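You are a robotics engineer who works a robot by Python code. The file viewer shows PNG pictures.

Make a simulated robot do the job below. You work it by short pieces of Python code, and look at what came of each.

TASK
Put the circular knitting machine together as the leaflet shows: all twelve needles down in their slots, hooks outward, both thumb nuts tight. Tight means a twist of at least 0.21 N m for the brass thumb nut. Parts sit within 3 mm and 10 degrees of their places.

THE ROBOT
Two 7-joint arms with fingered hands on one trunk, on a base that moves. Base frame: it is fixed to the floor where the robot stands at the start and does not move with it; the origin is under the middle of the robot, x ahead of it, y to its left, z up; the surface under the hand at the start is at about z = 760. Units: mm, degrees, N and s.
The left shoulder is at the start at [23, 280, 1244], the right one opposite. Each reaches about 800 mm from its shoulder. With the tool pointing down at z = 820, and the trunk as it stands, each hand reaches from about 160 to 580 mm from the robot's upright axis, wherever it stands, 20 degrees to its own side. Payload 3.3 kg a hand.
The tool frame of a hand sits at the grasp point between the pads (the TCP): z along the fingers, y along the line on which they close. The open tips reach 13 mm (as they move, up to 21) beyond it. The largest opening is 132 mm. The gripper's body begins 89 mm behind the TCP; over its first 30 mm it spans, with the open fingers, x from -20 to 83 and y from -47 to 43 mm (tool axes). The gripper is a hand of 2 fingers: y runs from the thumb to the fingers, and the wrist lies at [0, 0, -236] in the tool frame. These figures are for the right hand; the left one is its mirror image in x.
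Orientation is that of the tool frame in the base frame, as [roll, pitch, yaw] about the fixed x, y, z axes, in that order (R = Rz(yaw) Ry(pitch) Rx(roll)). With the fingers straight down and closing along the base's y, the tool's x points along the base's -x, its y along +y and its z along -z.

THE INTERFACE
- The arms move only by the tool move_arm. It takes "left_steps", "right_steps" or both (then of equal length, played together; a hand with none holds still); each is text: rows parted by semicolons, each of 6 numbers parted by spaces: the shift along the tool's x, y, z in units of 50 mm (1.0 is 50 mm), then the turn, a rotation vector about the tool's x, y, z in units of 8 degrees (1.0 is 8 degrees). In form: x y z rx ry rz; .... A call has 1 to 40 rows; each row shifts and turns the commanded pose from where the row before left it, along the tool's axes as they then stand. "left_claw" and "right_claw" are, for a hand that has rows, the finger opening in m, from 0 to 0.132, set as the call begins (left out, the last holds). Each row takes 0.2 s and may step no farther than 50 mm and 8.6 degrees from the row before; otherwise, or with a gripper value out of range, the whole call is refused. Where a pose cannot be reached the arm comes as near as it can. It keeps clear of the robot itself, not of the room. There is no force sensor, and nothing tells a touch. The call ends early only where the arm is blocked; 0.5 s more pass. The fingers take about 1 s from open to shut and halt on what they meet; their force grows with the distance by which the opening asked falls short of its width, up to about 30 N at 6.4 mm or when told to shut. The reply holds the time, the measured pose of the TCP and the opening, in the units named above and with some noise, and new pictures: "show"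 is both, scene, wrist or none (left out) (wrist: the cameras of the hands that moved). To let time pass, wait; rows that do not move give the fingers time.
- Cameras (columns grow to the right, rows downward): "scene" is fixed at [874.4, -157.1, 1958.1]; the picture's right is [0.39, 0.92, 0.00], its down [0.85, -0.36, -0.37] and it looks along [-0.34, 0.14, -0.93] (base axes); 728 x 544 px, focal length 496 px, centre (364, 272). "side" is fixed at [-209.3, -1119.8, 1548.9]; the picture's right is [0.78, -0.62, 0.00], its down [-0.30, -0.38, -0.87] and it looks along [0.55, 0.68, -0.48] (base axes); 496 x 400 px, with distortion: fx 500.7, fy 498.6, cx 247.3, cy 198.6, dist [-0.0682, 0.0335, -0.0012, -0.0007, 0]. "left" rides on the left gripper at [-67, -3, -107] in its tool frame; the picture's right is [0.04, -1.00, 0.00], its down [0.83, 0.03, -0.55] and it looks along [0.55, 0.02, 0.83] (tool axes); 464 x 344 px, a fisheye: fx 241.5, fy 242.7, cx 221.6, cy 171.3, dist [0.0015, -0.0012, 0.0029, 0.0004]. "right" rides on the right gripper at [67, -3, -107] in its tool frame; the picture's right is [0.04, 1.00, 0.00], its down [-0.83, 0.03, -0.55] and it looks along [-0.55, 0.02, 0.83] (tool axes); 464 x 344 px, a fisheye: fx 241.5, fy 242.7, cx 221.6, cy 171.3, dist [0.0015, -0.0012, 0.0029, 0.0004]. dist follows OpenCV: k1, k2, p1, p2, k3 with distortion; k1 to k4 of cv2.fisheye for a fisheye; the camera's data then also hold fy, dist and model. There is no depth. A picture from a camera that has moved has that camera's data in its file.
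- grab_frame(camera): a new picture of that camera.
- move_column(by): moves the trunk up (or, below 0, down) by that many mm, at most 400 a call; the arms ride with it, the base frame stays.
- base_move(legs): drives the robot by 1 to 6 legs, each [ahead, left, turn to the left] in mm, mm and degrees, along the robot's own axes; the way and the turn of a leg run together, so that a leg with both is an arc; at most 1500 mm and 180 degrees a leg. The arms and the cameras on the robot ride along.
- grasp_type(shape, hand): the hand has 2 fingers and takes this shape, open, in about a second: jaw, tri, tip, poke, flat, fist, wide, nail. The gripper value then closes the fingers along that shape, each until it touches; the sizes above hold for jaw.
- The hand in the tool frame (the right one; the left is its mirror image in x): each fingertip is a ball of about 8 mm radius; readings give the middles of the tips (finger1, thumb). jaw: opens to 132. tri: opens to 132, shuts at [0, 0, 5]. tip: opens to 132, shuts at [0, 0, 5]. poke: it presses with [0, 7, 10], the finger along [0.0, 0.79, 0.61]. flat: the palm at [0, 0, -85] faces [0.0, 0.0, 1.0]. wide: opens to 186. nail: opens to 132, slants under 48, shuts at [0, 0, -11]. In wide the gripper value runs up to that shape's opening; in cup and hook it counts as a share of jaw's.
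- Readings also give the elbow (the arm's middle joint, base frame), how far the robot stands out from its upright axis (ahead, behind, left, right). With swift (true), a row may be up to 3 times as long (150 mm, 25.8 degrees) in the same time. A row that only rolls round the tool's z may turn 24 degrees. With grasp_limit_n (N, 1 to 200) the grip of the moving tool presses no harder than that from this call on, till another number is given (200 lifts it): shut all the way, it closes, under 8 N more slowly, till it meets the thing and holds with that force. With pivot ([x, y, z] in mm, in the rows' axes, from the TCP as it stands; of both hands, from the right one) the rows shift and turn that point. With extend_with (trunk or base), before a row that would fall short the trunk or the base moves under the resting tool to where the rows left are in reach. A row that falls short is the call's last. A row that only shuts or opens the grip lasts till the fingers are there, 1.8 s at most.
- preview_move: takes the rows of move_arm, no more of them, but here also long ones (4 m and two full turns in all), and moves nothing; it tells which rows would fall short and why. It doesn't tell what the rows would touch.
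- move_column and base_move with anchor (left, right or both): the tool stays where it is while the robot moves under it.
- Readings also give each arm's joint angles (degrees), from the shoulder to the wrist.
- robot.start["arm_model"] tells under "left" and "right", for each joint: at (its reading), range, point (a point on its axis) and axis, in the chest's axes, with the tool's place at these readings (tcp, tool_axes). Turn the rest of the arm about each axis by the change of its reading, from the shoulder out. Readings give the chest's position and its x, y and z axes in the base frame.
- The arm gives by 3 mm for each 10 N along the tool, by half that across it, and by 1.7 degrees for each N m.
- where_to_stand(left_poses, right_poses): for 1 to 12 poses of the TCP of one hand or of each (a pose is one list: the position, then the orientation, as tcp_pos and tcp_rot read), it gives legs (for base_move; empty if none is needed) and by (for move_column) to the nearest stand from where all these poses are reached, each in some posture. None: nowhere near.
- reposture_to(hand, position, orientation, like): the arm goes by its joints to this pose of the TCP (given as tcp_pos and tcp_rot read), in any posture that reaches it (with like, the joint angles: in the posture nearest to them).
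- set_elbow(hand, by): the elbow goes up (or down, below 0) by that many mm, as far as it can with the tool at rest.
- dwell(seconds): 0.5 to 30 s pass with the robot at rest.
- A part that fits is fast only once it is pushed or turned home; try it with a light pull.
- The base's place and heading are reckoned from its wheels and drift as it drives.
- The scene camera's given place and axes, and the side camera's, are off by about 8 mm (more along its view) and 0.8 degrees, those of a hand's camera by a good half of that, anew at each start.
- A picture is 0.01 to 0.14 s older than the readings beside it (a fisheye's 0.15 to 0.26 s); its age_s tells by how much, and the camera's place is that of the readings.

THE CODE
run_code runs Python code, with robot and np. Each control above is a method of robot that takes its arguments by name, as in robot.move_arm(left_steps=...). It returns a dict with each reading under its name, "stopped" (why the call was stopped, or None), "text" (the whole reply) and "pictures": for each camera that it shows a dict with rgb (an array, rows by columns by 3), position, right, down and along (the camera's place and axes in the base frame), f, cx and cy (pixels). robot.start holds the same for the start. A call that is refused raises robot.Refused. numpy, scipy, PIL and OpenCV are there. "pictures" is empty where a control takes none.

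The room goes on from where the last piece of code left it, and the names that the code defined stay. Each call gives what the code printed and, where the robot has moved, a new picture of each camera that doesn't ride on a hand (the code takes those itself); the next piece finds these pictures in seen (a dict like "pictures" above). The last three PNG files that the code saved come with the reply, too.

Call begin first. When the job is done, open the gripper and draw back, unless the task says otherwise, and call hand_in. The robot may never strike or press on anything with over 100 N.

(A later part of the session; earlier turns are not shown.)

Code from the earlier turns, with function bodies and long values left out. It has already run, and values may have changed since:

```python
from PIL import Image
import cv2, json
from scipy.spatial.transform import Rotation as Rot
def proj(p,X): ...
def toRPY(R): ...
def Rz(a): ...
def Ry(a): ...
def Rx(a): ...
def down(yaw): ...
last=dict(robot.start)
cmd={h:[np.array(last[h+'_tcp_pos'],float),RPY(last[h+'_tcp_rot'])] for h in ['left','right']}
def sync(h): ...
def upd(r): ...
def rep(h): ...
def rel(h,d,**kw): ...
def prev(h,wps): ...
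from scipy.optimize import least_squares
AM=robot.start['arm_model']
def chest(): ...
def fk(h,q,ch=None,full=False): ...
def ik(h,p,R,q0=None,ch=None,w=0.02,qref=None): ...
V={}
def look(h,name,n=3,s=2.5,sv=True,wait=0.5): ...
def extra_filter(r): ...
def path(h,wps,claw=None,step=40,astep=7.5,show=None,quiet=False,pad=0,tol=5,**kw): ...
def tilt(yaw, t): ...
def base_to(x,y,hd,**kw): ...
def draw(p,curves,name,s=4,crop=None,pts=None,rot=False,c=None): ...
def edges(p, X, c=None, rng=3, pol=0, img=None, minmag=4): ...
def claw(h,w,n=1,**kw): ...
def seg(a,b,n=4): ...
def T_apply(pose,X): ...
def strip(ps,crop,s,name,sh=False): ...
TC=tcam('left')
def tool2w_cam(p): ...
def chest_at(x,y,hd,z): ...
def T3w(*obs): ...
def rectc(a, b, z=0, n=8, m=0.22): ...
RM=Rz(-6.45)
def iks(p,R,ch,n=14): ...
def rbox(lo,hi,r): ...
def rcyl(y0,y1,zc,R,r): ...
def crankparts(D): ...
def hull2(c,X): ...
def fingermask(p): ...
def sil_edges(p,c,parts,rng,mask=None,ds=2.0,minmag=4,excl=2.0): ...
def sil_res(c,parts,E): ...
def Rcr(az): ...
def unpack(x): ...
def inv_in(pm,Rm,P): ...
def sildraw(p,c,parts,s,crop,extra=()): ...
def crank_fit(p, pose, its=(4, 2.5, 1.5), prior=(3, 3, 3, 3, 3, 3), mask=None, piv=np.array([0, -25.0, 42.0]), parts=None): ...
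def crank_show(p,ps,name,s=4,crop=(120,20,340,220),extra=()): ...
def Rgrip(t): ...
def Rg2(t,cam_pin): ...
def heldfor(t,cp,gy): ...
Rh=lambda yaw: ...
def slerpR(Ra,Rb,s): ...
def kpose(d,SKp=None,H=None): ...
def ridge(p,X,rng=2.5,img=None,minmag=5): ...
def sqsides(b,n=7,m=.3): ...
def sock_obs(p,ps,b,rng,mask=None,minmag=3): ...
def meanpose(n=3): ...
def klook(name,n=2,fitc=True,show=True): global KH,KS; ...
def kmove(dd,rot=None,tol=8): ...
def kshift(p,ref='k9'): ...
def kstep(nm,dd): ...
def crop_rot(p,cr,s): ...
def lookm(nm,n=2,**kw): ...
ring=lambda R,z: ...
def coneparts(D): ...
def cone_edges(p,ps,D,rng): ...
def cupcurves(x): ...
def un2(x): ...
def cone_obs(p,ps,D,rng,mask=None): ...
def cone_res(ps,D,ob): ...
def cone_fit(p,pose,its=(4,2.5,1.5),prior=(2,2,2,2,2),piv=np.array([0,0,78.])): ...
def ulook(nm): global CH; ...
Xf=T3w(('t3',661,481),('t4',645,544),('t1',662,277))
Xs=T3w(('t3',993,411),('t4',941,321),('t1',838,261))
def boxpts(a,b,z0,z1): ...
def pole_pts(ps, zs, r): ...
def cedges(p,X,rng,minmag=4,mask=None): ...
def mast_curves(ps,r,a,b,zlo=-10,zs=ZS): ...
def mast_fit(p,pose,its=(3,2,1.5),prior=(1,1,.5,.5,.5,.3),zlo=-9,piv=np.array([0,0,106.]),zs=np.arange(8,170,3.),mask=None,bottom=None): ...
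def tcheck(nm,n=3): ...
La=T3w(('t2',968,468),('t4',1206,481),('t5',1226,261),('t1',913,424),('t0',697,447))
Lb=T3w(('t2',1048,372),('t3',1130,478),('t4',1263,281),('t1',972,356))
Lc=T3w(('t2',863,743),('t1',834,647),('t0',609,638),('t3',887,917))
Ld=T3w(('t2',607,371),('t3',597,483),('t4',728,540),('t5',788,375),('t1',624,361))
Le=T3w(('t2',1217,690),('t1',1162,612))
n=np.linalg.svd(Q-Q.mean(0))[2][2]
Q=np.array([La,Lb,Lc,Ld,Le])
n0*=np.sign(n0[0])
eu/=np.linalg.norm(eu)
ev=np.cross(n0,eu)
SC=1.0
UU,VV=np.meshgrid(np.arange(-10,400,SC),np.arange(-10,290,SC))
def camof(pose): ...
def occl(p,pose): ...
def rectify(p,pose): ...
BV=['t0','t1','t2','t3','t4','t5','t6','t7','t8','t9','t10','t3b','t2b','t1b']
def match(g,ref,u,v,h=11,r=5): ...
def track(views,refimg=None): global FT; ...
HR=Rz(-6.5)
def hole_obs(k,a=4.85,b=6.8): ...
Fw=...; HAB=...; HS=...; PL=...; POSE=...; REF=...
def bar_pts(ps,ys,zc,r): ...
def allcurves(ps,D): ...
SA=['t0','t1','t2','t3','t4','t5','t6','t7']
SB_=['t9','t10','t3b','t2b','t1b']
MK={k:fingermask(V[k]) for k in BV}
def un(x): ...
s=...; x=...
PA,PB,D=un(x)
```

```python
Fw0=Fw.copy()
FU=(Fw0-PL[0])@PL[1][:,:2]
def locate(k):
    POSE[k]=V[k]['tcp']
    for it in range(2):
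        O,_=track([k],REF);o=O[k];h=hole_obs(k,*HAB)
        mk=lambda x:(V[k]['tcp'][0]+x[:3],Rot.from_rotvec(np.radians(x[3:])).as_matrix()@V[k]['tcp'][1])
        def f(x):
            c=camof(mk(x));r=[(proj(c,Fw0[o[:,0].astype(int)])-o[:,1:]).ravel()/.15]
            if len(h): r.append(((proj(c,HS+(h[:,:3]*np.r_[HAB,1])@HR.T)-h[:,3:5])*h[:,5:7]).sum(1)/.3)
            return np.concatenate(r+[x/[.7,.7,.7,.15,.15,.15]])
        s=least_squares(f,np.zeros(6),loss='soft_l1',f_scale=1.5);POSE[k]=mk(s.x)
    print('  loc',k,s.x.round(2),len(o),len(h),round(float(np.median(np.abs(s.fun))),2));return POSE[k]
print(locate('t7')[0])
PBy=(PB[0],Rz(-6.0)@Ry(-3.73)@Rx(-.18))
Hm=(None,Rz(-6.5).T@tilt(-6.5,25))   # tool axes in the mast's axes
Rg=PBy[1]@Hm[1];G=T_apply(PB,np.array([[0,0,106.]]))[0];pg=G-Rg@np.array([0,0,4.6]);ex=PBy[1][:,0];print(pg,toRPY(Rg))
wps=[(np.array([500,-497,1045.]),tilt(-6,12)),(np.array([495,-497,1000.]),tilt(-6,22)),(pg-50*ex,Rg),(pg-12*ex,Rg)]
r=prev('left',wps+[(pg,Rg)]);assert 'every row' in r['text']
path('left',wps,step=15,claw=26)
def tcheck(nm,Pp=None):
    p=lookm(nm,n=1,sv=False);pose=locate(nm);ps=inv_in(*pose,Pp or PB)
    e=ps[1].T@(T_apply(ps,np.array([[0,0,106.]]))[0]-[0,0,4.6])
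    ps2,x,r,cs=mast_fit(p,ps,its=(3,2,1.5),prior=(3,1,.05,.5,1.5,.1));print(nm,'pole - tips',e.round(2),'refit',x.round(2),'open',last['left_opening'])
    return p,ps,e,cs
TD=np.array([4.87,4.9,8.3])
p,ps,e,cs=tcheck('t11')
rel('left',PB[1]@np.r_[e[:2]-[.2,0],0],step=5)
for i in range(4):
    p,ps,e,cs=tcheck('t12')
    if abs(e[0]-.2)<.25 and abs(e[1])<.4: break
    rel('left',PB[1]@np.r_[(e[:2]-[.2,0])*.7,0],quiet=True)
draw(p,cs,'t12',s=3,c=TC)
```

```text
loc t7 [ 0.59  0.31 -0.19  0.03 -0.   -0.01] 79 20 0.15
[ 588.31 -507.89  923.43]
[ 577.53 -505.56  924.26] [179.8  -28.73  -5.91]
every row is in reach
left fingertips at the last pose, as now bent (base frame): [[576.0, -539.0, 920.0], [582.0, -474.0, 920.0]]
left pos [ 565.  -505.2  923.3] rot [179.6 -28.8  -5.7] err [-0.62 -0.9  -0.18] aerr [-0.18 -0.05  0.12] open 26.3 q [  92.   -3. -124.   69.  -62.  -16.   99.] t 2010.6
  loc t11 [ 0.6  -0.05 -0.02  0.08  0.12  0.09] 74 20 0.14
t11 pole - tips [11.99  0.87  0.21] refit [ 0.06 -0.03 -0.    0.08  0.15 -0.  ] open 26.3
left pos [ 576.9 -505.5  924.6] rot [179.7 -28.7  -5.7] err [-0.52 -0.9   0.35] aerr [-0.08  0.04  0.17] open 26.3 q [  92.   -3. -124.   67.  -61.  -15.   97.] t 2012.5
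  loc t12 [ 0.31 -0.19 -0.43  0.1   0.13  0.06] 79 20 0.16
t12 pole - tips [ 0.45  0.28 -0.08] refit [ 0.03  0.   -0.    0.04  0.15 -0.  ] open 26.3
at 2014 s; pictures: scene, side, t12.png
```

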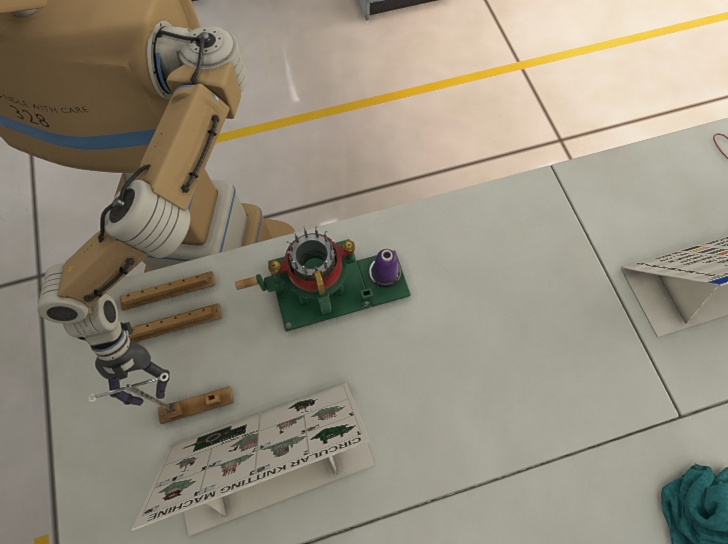

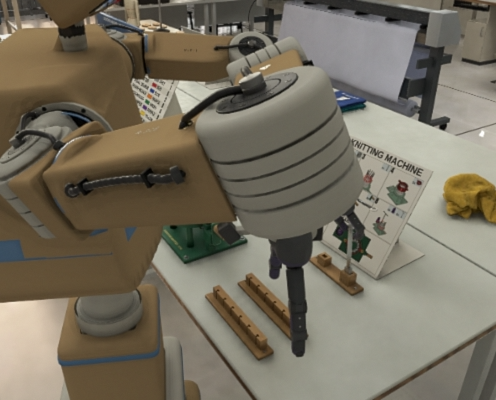

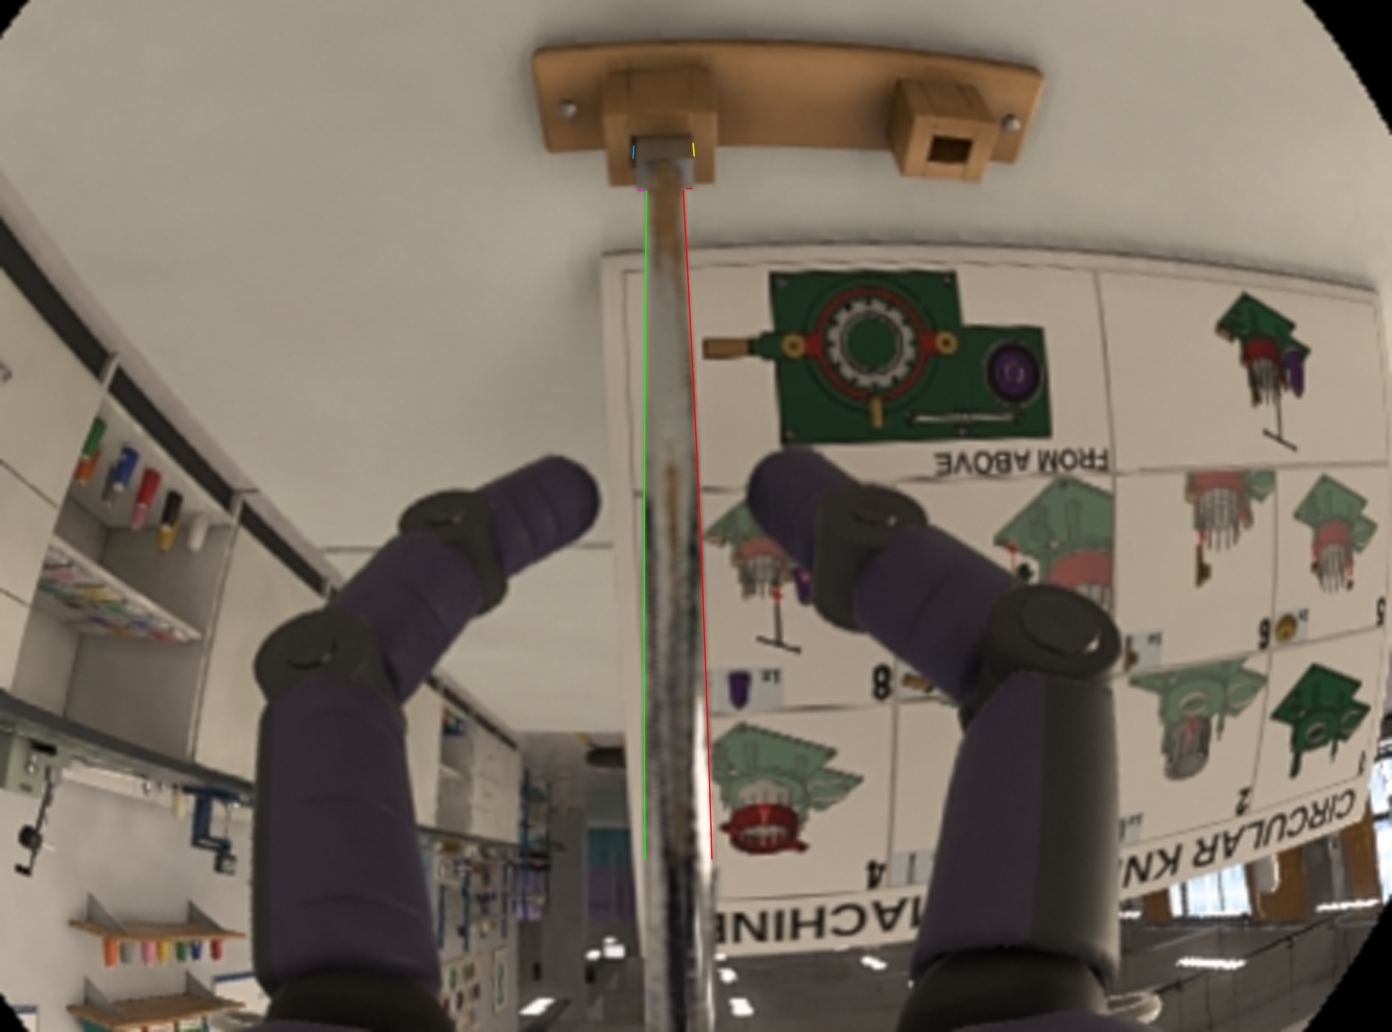

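```python
claw('left',15,2)
p,ps,e,cs=tcheck('t13')
claw('left',0,1,grasp_limit_n=5)
p,ps,e,cs=tcheck('t14')
ok=last['left_opening']>5.3
if ok:
    claw('left',0,2,grasp_limit_n=200)
    p,ps,e,cs=tcheck('t15')
strip([V[k] for k in ('t13','t14')+(('t15',) if ok else ())],(190,0,400,344),3,'o')
```

```text
open 15.4 [[-0.3, 14.5, 4.9], [0.5, -16.5, 4.0]]  
  loc t13 [ 0.34 -0.22 -0.39  0.09  0.13  0.07] 81 20 0.15
t13 pole - tips [ 0.46  0.31 -0.07] refit [-0.31  0.03 -0.    0.02  0.   -0.  ] open 15.3
open 6.9 [[-0.1, 10.6, 5.3], [-0.3, -10.6, 4.6]]  
  loc t14 [ 0.42 -0.26 -0.28  0.09  0.17  0.09] 85 20 0.18
t14 pole - tips [-0.02 -0.2   0.05] refit [-0.41  0.17 -0.   -0.02 -0.12 -0.  ] open 6.6
open 6.3 [[0.2, 10.5, 4.5], [-0.1, -9.0, 4.2]]  
  loc t15 [-0.31 -0.84 -0.49  0.06  0.14  0.07] 85 20 0.18
t15 pole - tips [-0.28 -0.2   0.18] refit [-0.65 -0.01  0.    0.07 -0.15  0.  ] open 5.6
at 2019 s; pictures: scene, side, o.png
```

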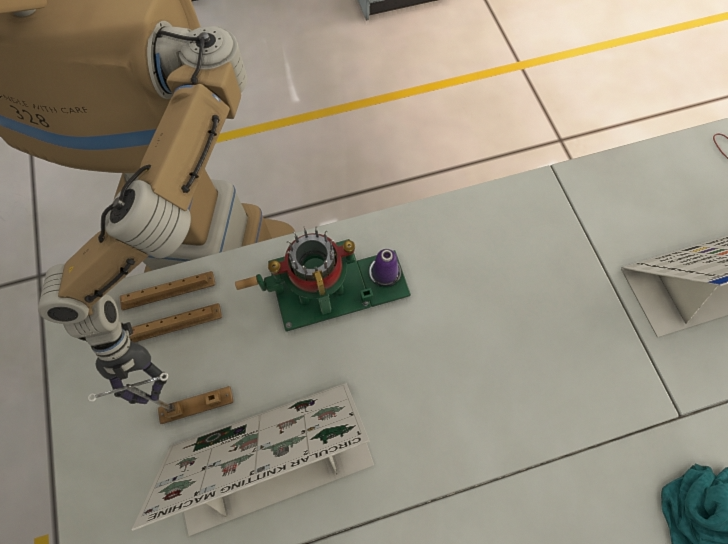

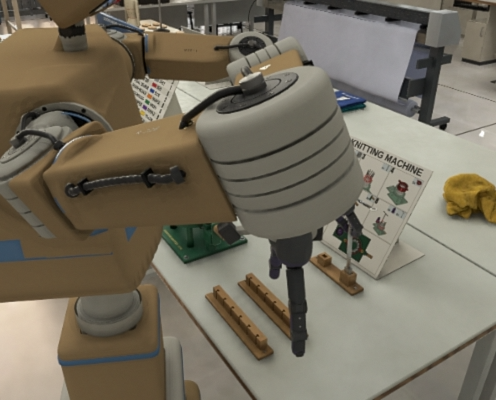

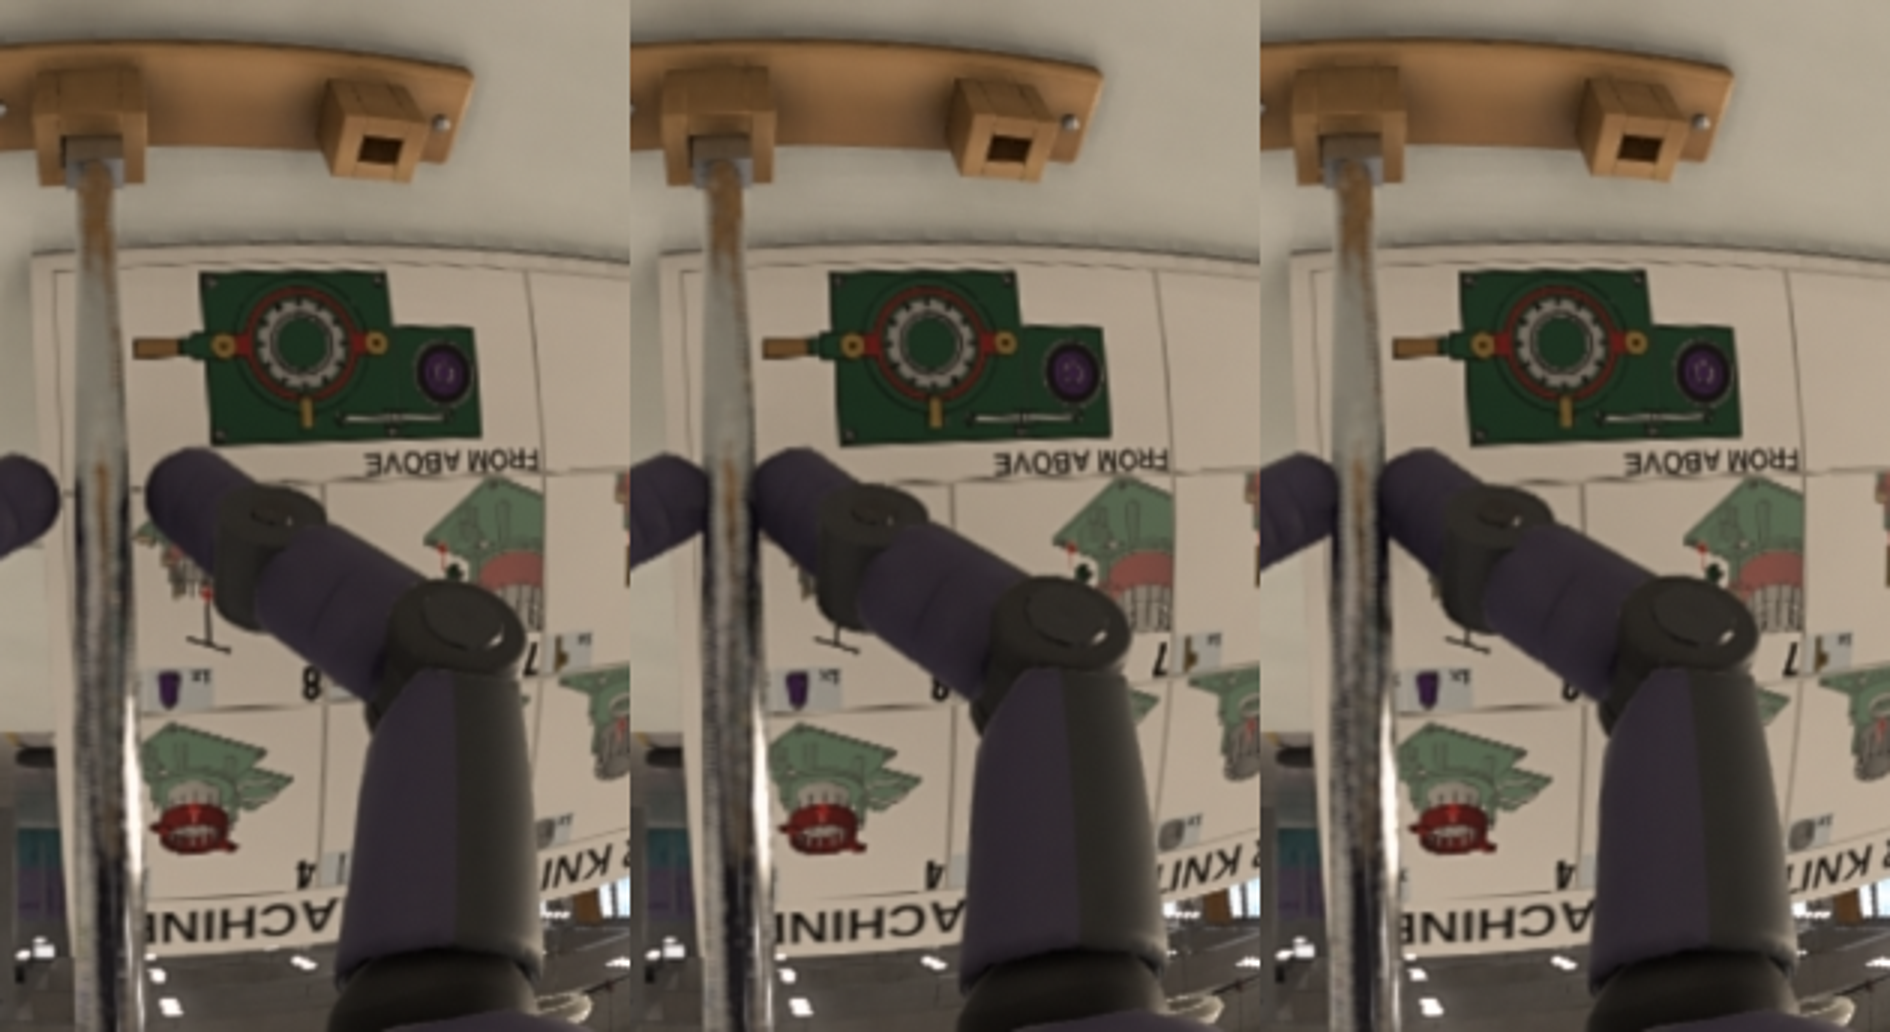

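```python
TH=inv_in(*POSE['t15'],PB)
def ringshift(p,ref='t15'):
    a=V[ref]['rgb'].astype(np.float32).mean(2);b=p['rgb'].astype(np.float32).mean(2);up=lambda i:cv2.resize(i,None,fx=8,fy=8,interpolation=cv2.INTER_CUBIC)
    T=up(a[329:341,288:302+0]) if False else up(a[329:341,288+0:304]);return None
def hmon(nm,ref='t15',n=3):
    p=look('left',nm,n=n,sv=False,wait=0.5)
    ps,x,r,cs=mast_fit(p,TH,its=(3,2,1.5),prior=(3,1,.05,1,2,.1),mask=MK['t15']);print(nm,'t',last['time'] if 'time' in last else '','in-hand',x.round(2),round(r,2),'open',last['left_opening'])
    return p,ps,cs
m=cv2.morphologyEx(fingermask(V['t15']).astype(np.uint8),cv2.MORPH_OPEN,np.ones((13,13),np.uint8));MK['t15']=cv2.dilate(m,np.ones((13,13),np.uint8))>0
pc,Rc=cmd['left'];piv=T_apply(PB,np.array([[0,0,-47.]]))[0];Qr=Rz(-6.3)@PBy[1].T
pn=piv+Qr@(pc-piv)+RM@np.array([-1.0,-.6,1.5]);Rn=Qr@Rc
path('left',[(pn,Rn)],step=2.5,astep=1)
hmon('t16')
rel('left',[0,0,11],step=3)
hmon('t17')
upd(robot.dwell(seconds=10))
p,ps,cs=hmon('t18')
strip([V[k] for k in ('t15','t16','t17','t18')],(345,300,405,344),8,'o')
strip([V[k] for k in ('t15','t16','t17','t18')],(190,10,250,200),5,'o2')
```

```text
left pos [ 584.9 -507.8  926.7] rot [-179.7  -24.9   -6.4] err [-1.57 -1.17  0.48] aerr [0.28 0.07 0.03] open 5.6 q [  91.   -3. -124.   60.  -60.   -8.   91.] t 2020.5
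t16 t  in-hand [-0.58  0.06 -0.    0.09 -0.15 -0.  ] 0.12 open 5.6
left pos [ 585.8 -507.   938.2] rot [-179.7  -24.9   -6.4] err [-0.67 -0.37  0.98] aerr [0.28 0.07 0.03] open 5.7 q [  93.   -2. -123.   62.  -62.   -8.   91.] t 2022.2
t17 t  in-hand [-0.64 -0.23 -0.    0.2  -0.2   0.  ] 0.11 open 6.1
t18 t  in-hand [-8.82 -0.14 -0.   -0.12 -7.25 -0.  ] 0.17 open 0.0
at 2033 s; pictures: scene, side, o.png, o2.png
```

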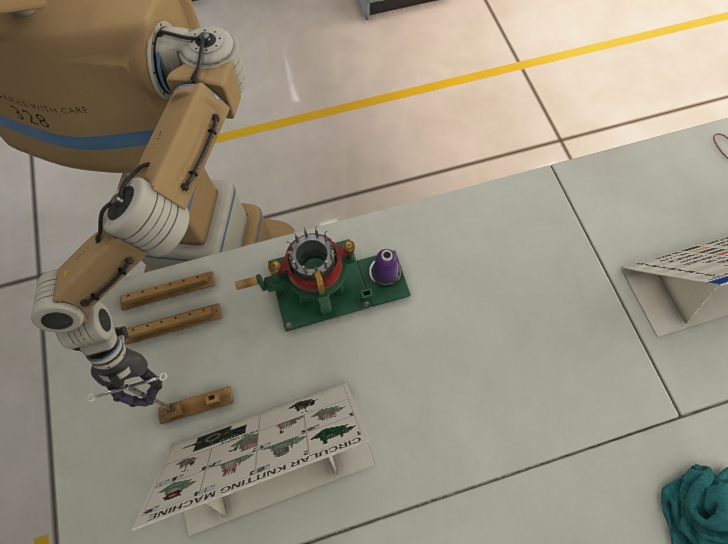

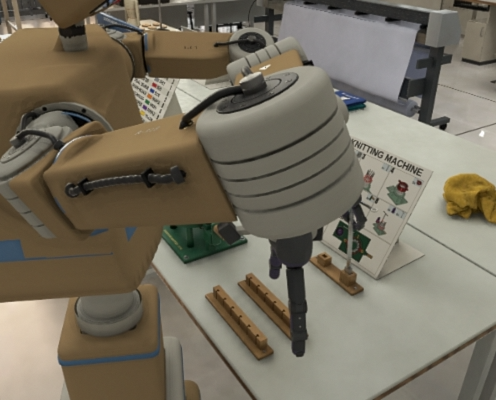

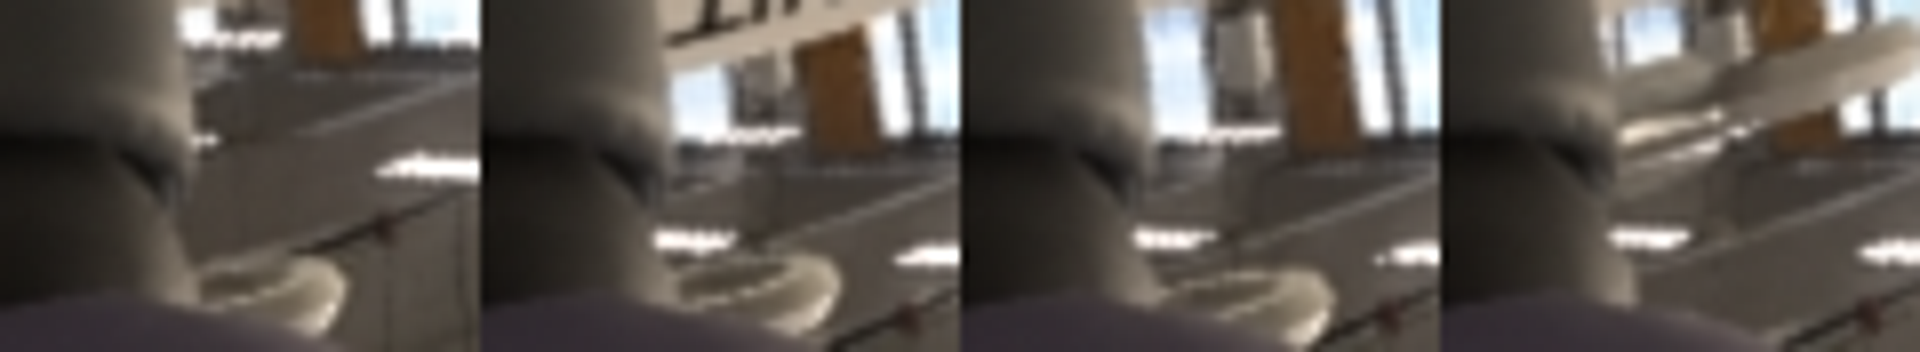

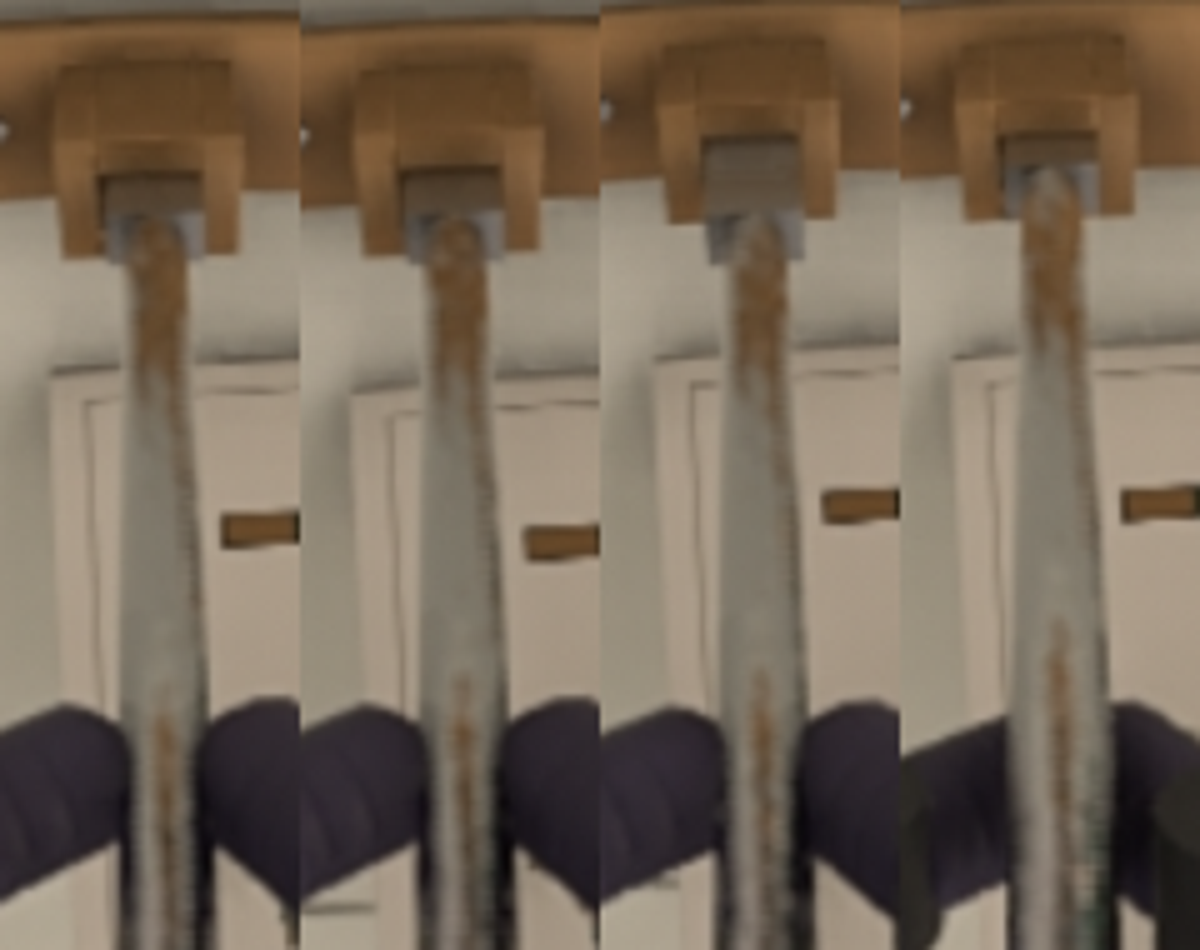

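```python
claw('left',36,4)
rel('left',RM@np.array([-16,0,0]),step=4,quiet=True)
rel('left',RM@np.array([-45,0,0]),step=15)
p=lookm('t19',s=2.5);locate('t19')
```

```text
open 35.7 [[0.0, 26.4, 5.1], [-0.3, -26.0, 5.8]]  
left pos [ 524.8 -501.1  938.4] rot [-179.6  -25.    -6.4] err [-1.06 -1.32  1.18] aerr [ 0.36 -0.04  0.07] open 35.7 q [  93.   -2. -119.   77.  -68.  -15.  104.] t 2036.8
  loc t19 [ 1.11 -0.22 -0.91 -0.1   0.02 -0.02] 61 20 0.17
at 2038 s; pictures: scene, side, t19.png
```

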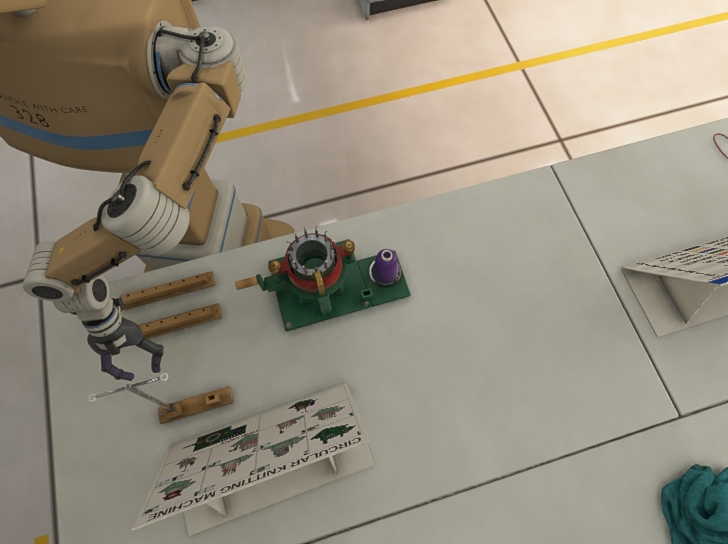

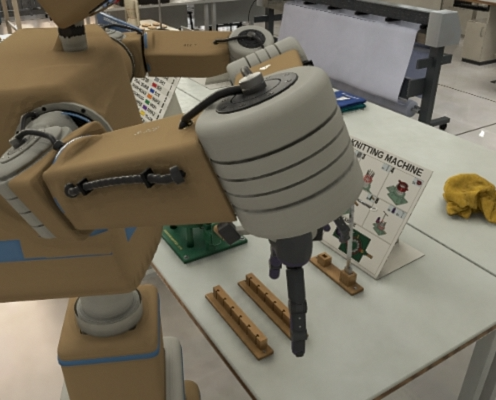

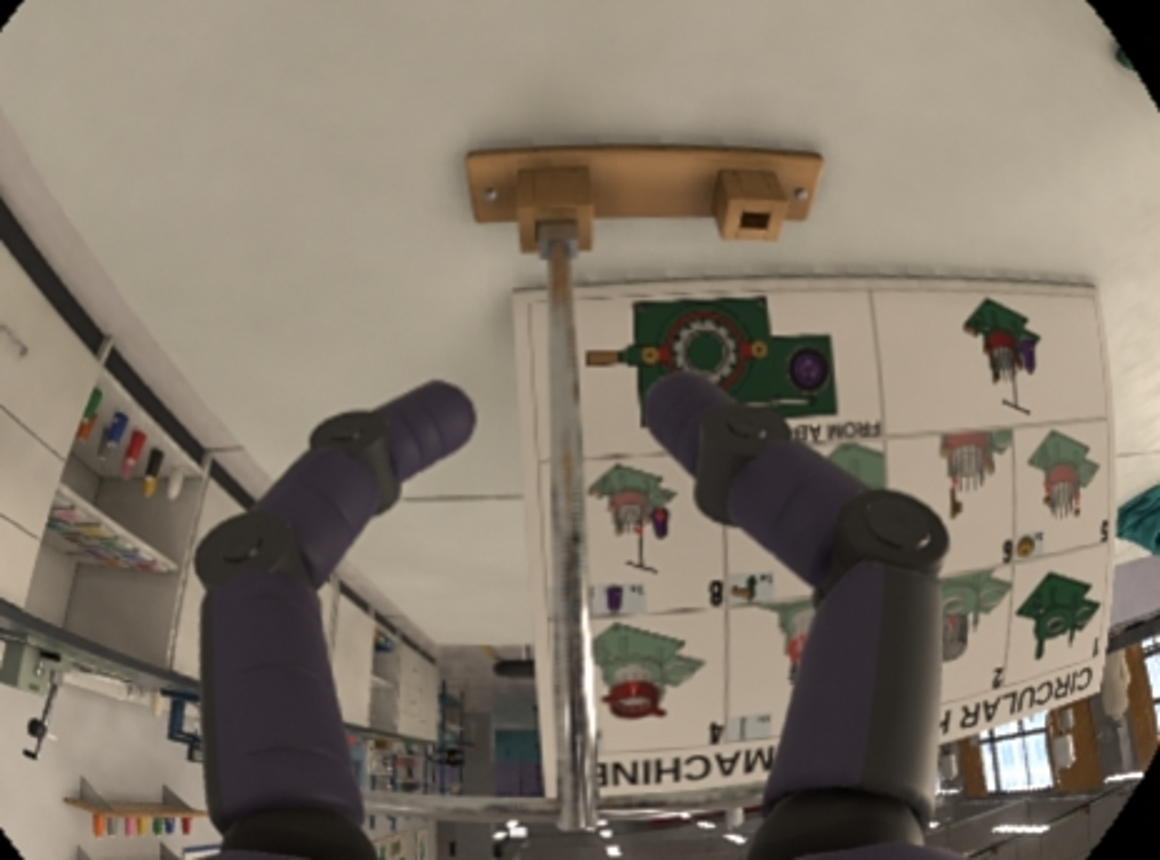

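```python
Rf=tilt(173.7,-78);print(Rf.round(2),Rf@TC['position'])
c0,A0=chest(); b0=np.array(last['robot x, y, heading']);print(b0,c0)
route=[[530,-503,985],[600,-509,1000],[600,-509,1065],[595,-380,1065],[590,-250,1065],[585,-120,1065],[575,-20,1065],[516,2,1060],[516,2,995],[450,10,985]]
rg_=np.array(AM['left']['range'])
for st in [(b0[0],b0[1],b0[2],1303),(b0[0],b0[1],b0[2],1380),(-60,-420,-20,1330),(-100,-450,-10,1330),(-120,-480,-6.5,1300),(-50,-400,-30,1330)]:
    ch=chest_at(*st);print(st)
    for q in iks(np.array(route[1],float),Rf,ch,n=14):
        qs=[];ok=True;q1=q.copy()
        for pt in route:
            q1,e=ik('left',np.array(pt,float),Rf,q0=q1,ch=ch);qs.append(q1);ok&=e<.5
        qs=np.array(qs);mg=np.minimum(qs-rg_[:,0],rg_[:,1]-qs).min(0)
        el=[fk('left',qs[i],ch,True)[2][3].round(0).tolist() for i in (1,4,8)]
        print('  ',ok,qs[1].round(0).tolist(),qs[8].round(0).tolist(),'margin',mg.min().round(0),'elbow',el)
```

```text
[[-0.21  0.11  0.97]
 [ 0.02  0.99 -0.11]
 [-0.98  0.   -0.21]] [-86.79   7.39  89.22]
[  41.8 -372.4  -29.7] [  43.1 -377.1 1306.2]
(np.float64(41.8), np.float64(-372.4), np.float64(-29.7), 1303)
   False [67.0, 5.0, -102.0, 76.0, -46.0, -98.0, -114.0] [-66.0, 103.0, -2.0, 141.0, -84.0, -115.0, -51.0] margin 0.0 elbow [[424.0, -273.0, 1181.0], [447.0, -17.0, 1218.0], [397.0, 72.0, 1304.0]]
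   False [67.0, 1.0, -132.0, 70.0, 65.0, -98.0, 163.0] [-37.0, -7.0, 64.0, 121.0, -37.0, 1.0, 118.0] margin 0.0 elbow [[413.0, -284.0, 1172.0], [268.0, -134.0, 1020.0], [45.0, -67.0, 1063.0]]
   True [22.0, -16.0, -44.0, 68.0, 70.0, -17.0, 87.0] [-37.0, -7.0, 64.0, 121.0, -37.0, 1.0, 118.0] margin 2.0 elbow [[250.0, -284.0, 1055.0], [174.0, -90.0, 1016.0], [45.0, -67.0, 1063.0]]
(np.float64(41.8), np.float64(-372.4), np.float64(-29.7), 1380)
   True [27.0, -17.0, -52.0, 39.0, 68.0, -16.0, 115.0] [-37.0, -4.0, 52.0, 104.0, -27.0, 12.0, 108.0] margin 0.0 elbow [[261.0, -298.0, 1144.0], [172.0, -57.0, 1101.0], [53.0, -56.0, 1139.0]]
   False [63.0, -4.0, -120.0, 58.0, -34.0, -87.0, -109.0] [60.0, 58.0, -147.0, 111.0, -68.0, -115.0, -45.0] margin 0.0 elbow [[390.0, -303.0, 1237.0], [461.0, -71.0, 1279.0], [429.0, 1.0, 1275.0]]
(-60, -420, -20, 1330)
   False [71.0, -3.0, -125.0, 49.0, -10.0, -66.0, -132.0] [67.0, 46.0, -147.0, 88.0, -84.0, -115.0, -27.0] margin 0.0 elbow [[291.0, -292.0, 1221.0], [344.0, -168.0, 1335.0], [294.0, -39.0, 1225.0]]
   True [43.0, -10.0, -66.0, 34.0, 49.0, -30.0, 132.0] [-12.0, 14.0, 51.0, 94.0, -39.0, -6.0, 109.0] margin 13.0 elbow [[215.0, -304.0, 1132.0], [134.0, -96.0, 1059.0], [45.0, -65.0, 1056.0]]
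(-100, -450, -10, 1330)
(-120, -480, -6.5, 1300)
(-50, -400, -30, 1330)
   False [74.0, 6.0, -122.0, 63.0, -31.0, -77.0, -113.0] [67.0, 60.0, -147.0, 100.0, -84.0, -115.0, -29.0] margin 0.0 elbow [[348.0, -299.0, 1235.0], [395.0, -134.0, 1330.0], [345.0, -24.0, 1246.0]]
   True [33.0, -3.0, -51.0, 53.0, 60.0, -28.0, 112.0] [-21.0, 6.0, 64.0, 101.0, -40.0, -3.0, 111.0] margin 13.0 elbow [[235.0, -288.0, 1098.0], [156.0, -72.0, 1059.0], [49.0, -73.0, 1060.0]]
at 2038 s; pictures: none, as the robot has not moved
```

```python
for st in [(-55,-410,-25,1330),(-55,-410,-25,1290),(-70,-400,-25,1290),(-70,-380,-30,1290),(-60,-440,-22,1290),(-80,-420,-25,1260)]:
    ch=chest_at(*st);q1=np.array([33,-3,-51,53,60,-28,112.]);qs=[];ok=True
    for pt in route:
        q1,e=ik('left',np.array(pt,float),Rf,q0=q1,ch=ch);qs.append(q1);ok&=e<.5
    qs=np.array(qs);mg=np.minimum(qs-rg_[:,0],rg_[:,1]-qs).min(0)
    print(st,ok,qs[1].round(0).tolist(),qs[8].round(0).tolist(),mg.round(0),[fk('left',qs[i],ch,True)[2][3].round(0).tolist() for i in (1,4,8)])
rel('left',[-30,20,30],step=20)
base_to(-65,-415,-25)
pc,Rc=cmd['left']
Rb=tilt(-15,78);roll=lambda R,a:R@Rz(a)
wps=[(np.array([400,-400,1020.]),tilt(-10,25)),(np.array([480,-330,1110.]),tilt(-15,55)),(np.array([520,-310,1130.]),Rb)]
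for sgn in (1,-1): prev('left',wps+[(wps[-1][0],roll(Rb,sgn*a)) for a in (60,120,180)])
```

```text
(-55, -410, -25, 1330) True [39.0, -5.0, -60.0, 44.0, 56.0, -31.0, 123.0] [-17.0, 10.0, 58.0, 98.0, -40.0, -5.0, 110.0] [40. 14. 85. 32. 20. 73. 49.] [[229.0, -292.0, 1114.0], [145.0, -83.0, 1058.0], [47.0, -68.0, 1057.0]]
(-55, -410, -25, 1290) True [40.0, -2.0, -61.0, 56.0, 59.0, -38.0, 115.0] [-17.0, 11.0, 61.0, 106.0, -43.0, -11.0, 117.0] [39. 14. 81. 26. 18. 69. 41.] [[242.0, -278.0, 1076.0], [159.0, -82.0, 1022.0], [47.0, -62.0, 1019.0]]
(-70, -400, -25, 1290) True [44.0, -3.0, -63.0, 49.0, 55.0, -39.0, 122.0] [-15.0, 12.0, 58.0, 105.0, -41.0, -13.0, 116.0] [41. 14. 79. 28. 18. 63. 42.] [[235.0, -281.0, 1089.0], [157.0, -84.0, 1023.0], [44.0, -55.0, 1016.0]]
(-70, -380, -30, 1290) True [42.0, -1.0, -61.0, 51.0, 59.0, -40.0, 119.0] [-19.0, 7.0, 63.0, 110.0, -41.0, -12.0, 117.0] [37. 13. 79. 24. 17. 66. 41.] [[246.0, -277.0, 1084.0], [169.0, -76.0, 1020.0], [43.0, -53.0, 1017.0]]
(-60, -440, -22, 1290) True [38.0, -0.0, -58.0, 60.0, 55.0, -36.0, 113.0] [-14.0, 17.0, 59.0, 99.0, -45.0, -9.0, 116.0] [42. 17. 82. 29. 21. 69. 42.] [[227.0, -284.0, 1070.0], [137.0, -109.0, 1020.0], [52.0, -70.0, 1023.0]]
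(-80, -420, -25, 1260) True [43.0, 1.0, -58.0, 60.0, 56.0, -42.0, 113.0] [-14.0, 17.0, 62.0, 105.0, -46.0, -15.0, 121.0] [42. 17. 79. 28. 19. 60. 36.] [[235.0, -278.0, 1055.0], [152.0, -107.0, 994.0], [52.0, -56.0, 994.0]]
left pos [ 495.5 -481.1  967.4] rot [-179.9  -25.    -6.3] err [-0.36 -1.32  0.18] aerr [ 0.09 -0.01  0.04] open 35.7 q [  99.    0. -117.   92.  -73.  -15.  116.] t 2039.3
None [] [-69.8, -415.8, -24.9] [479.0, 304.0, 341.0, 534.0]
left pos [ 397.5 -484.6  967.3] rot [-179.7  -24.9   -1.4] err [0. 0. 0.] aerr [0. 0. 0.] open 35.7 q [  99.    0. -117.   92.  -73.  -15.  115.] t 2041.3
right pos [  75.9 -782.  1098. ] rot [180.   -0.1 155.5] err [0. 0. 0.] aerr [0. 0. 0.] open 131.8 q [119.  46. -99. 136. -83.  22.  90.] t 2041.3
left hand would fall short: row 11, 12 (row 11: joint 3, 5 at its end (1 is at the shoulder); short by 10.0 mm and 5.0 degrees; another posture of the arm reaches the last pose; with extend_with the robot looks for a place from which the rows are in reach)
left fingertips at the last pose, as now bent (base frame): [[532.0, -286.0, 1129.0], [518.0, -336.0, 1129.0]]
left hand would fall short: row 11, 12, 19, 23, 28 (row 11: joint 3, 5 at its end (1 is at the shoulder); short by 10.0 mm and 5.0 degrees; another posture of the arm reaches the last pose; with extend_with the robot looks for a place from which the rows are in reach)
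left fingertips at the last pose, as now bent (base frame): [[532.0, -286.0, 1129.0], [518.0, -336.0, 1129.0]]
at 2041 s; pictures: scene, side
```

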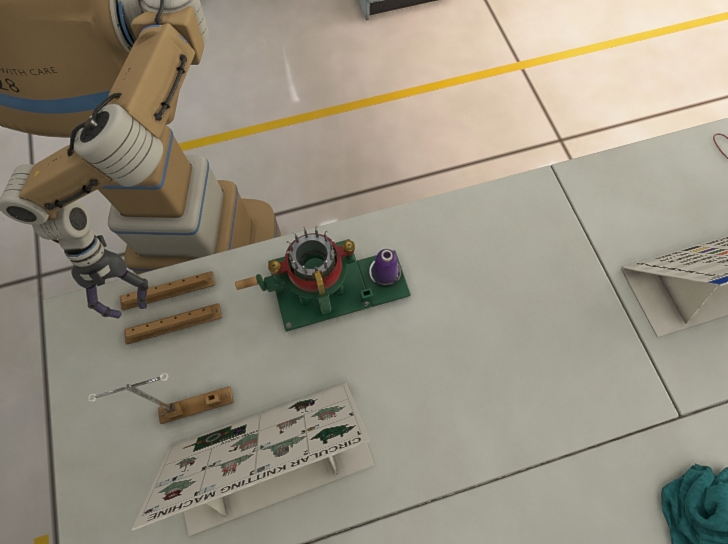

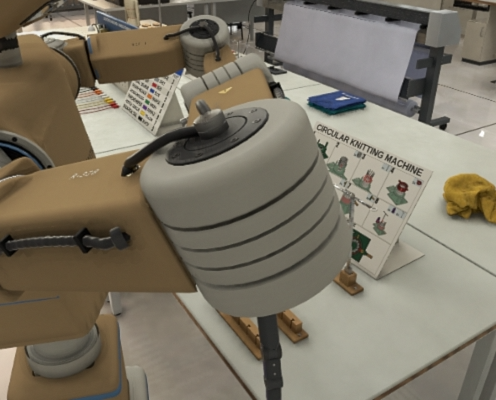

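```python
Rside=lambda az:tilt(az+180,-78)@Rz(-90)
for R_ in (Rside(-10),tilt(170,-78)@Rz(90)): print((R_@TC['position']).round(0))
Rs=[R_ for R_ in (Rside(-10),tilt(170,-78)@Rz(90)) if (R_@TC['position'])[1]<0][0];sg=-1 if np.allclose(Rs,Rside(-10)) else 1
wps=[(np.array([400,-380,1040.]),down(0)),(np.array([440,-280,1070.]),down(45)),(np.array([470,-240,1070.]),down(80)),(np.array([520,-260,1090.]),slerpR(down(80),Rs,.5)),(np.array([550,-280,1100.]),Rs),(np.array([550,-280,1100.]),tilt(170,-78))]
r=prev('left',wps[:3]);r=prev('left',wps)
```

```text
[-87.  86.  24.]
[-112.  -50.   19.]
every row is in reach
left fingertips at the last pose, as now bent (base frame): [[496.0, -244.0, 1065.0], [445.0, -235.0, 1065.0]]
left hand would fall short: row 26 (row 26: the arm can't take that pose from this posture; short by 5.0 mm and 5.0 degrees; another posture of the arm reaches the last pose; with extend_with the robot looks for a place from which the rows are in reach)
left fingertips at the last pose, as now bent (base frame): [[559.0, -255.0, 1099.0], [550.0, -306.0, 1099.0]]
at 2041 s; pictures: scene, side
```

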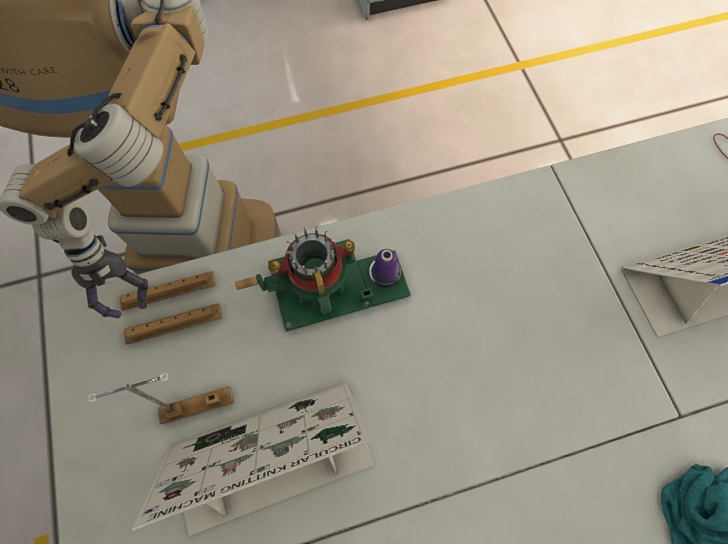

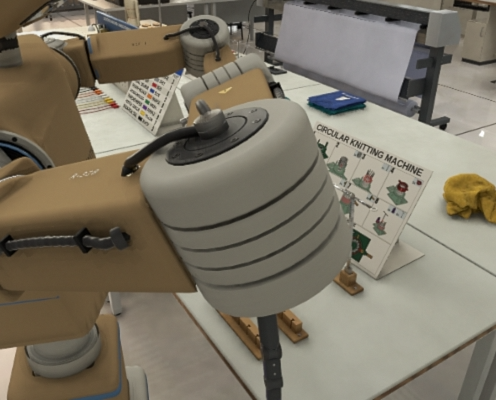

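```python
wps=[(np.array([400,-380,1040.]),down(0)),(np.array([440,-300,1070.]),down(30)),(np.array([460,-290,1075.]),down(55))]
r=prev('left',wps);assert 'every row' in r['text']
path('left',wps,step=30)
print(last['left_elbow'])
for az,pt in ((-35,[540,-340,1100.]),(-45,[520,-360,1110.]),(-30,[570,-330,1090.])):
    Rs=tilt(az+180,-78)@Rz(90*sg);pt=np.array(pt)
    w=[((cmd['left'][0]+pt)/2,slerpR(cmd['left'][1],Rs,.5)),(pt,Rs),(pt,tilt(az+180,-78))]
    prev('left',w)
```

```text
every row is in reach
left fingertips at the last pose, as now bent (base frame): [[481.0, -304.0, 1070.0], [439.0, -274.0, 1070.0]]
left pos [ 460.1 -290.6 1074.5] rot [-179.9    0.3   54.9] err [ 0.1 -0.6 -0.5] aerr [-0.19  0.25 -0.1 ] open 35.7 q [ 119.   37. -122.   91.  -76.   22.  130.] t 2045.0
[335.4, -119.5, 1411.4]
every row is in reach
left fingertips at the last pose, as now bent (base frame): [[559.0, -321.0, 1099.0], [529.0, -364.0, 1099.0]]
every row is in reach
left fingertips at the last pose, as now bent (base frame): [[542.0, -345.0, 1109.0], [505.0, -381.0, 1109.0]]
every row is in reach
left fingertips at the last pose, as now bent (base frame): [[587.0, -310.0, 1089.0], [561.0, -355.0, 1089.0]]
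at 2045 s; pictures: scene, side
```

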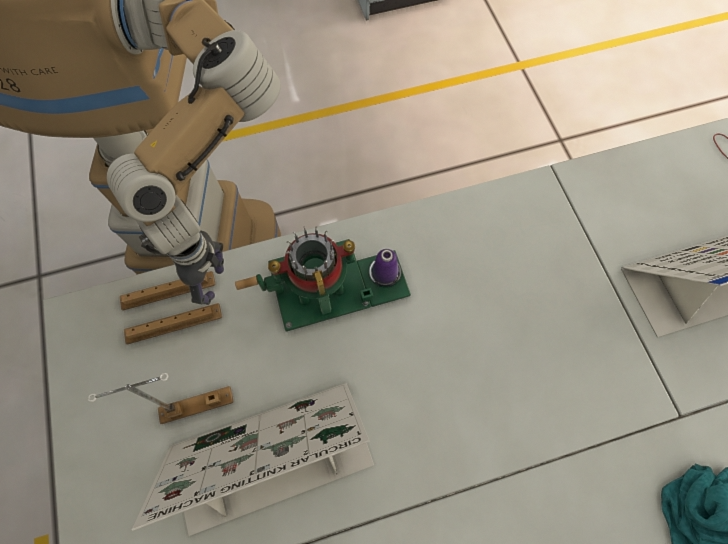

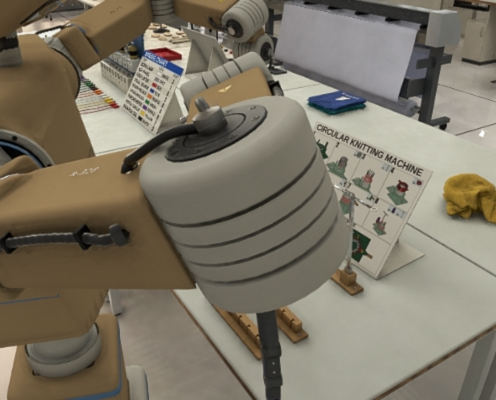

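```python
az=-35;pt=np.array([540,-330,1105.]);Rs=tilt(az+180,-78)@Rz(90*sg)
path('left',[((cmd['left'][0]+pt)/2,slerpR(cmd['left'][1],Rs,.5)),(pt,Rs),(pt,tilt(az+180,-78))],step=30,astep=6)
print(last['left_elbow'])
wp=[(np.array([510,-420,1070.]),tilt(160,-78)),(np.array([505,-500,1000.]),Rf)]+[(np.array(a,float),Rf) for a in route]
prev('left',wp[:2]);prev('left',wp)
```

```text
left pos [ 539.9 -328.3 1104.9] rot [-179.6   77.8  145. ] err [-0.1  1.7 -0.1] aerr [ 0.05  0.21 -0.39] open 35.7 q [  72.   72. -113.  121.   36.  -34.  158.] t 2051.2
[277.2, 32.4, 1264.6]
every row is in reach
left fingertips at the last pose, as now bent (base frame): [[512.0, -475.0, 999.0], [507.0, -526.0, 999.0]]
left hand would fall short: row 26 (row 26: joint 7 at its end (1 is at the shoulder); short by 22.0 mm and 0.0 degrees; another posture of the arm reaches the last pose; with extend_with the robot looks for a place from which the rows are in reach)
left fingertips at the last pose, as now bent (base frame): [[458.0, 36.0, 984.0], [452.0, -16.0, 984.0]]
at 2051 s; pictures: scene, side
```

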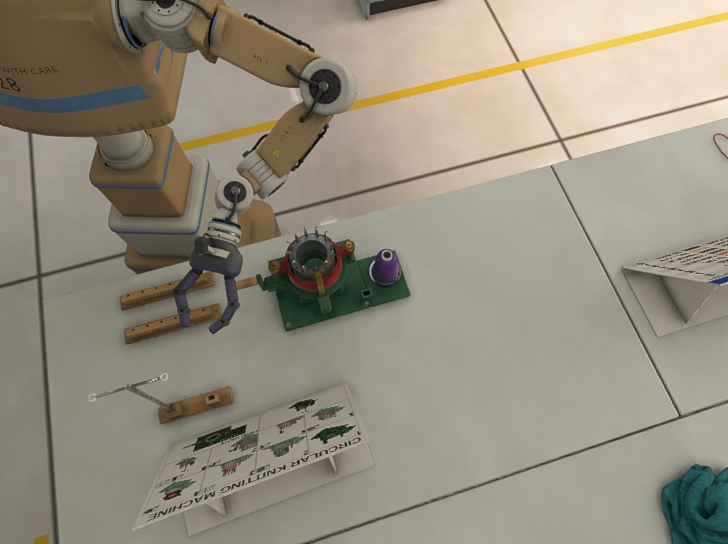

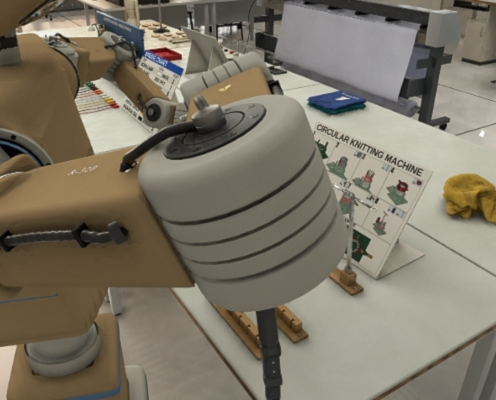

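```python
r=upd(robot.set_elbow(hand='left',by=-190));sync('left');rep('left');print(last['left_elbow'],r['stopped'],extra_filter(r))
prev('left',wp)
```

```text
left pos [ 540.6 -329.1 1104.8] rot [179.7  77.9 144.4] err [0. 0. 0.] aerr [0. 0. 0.] open 35.7 q [ -1.  38.   1. 122. -19. -33. 137.] t 2053.7
[166.9, -15.0, 1081.9] None []
left hand would fall short: row 26 (row 26: joint 7 at its end (1 is at the shoulder); short by 20.0 mm and 0.0 degrees; another posture of the arm reaches the last pose; with extend_with the robot looks for a place from which the rows are in reach)
left fingertips at the last pose, as now bent (base frame): [[456.0, 34.0, 983.0], [450.0, -18.0, 983.0]]
at 2054 s; pictures: scene, side
```

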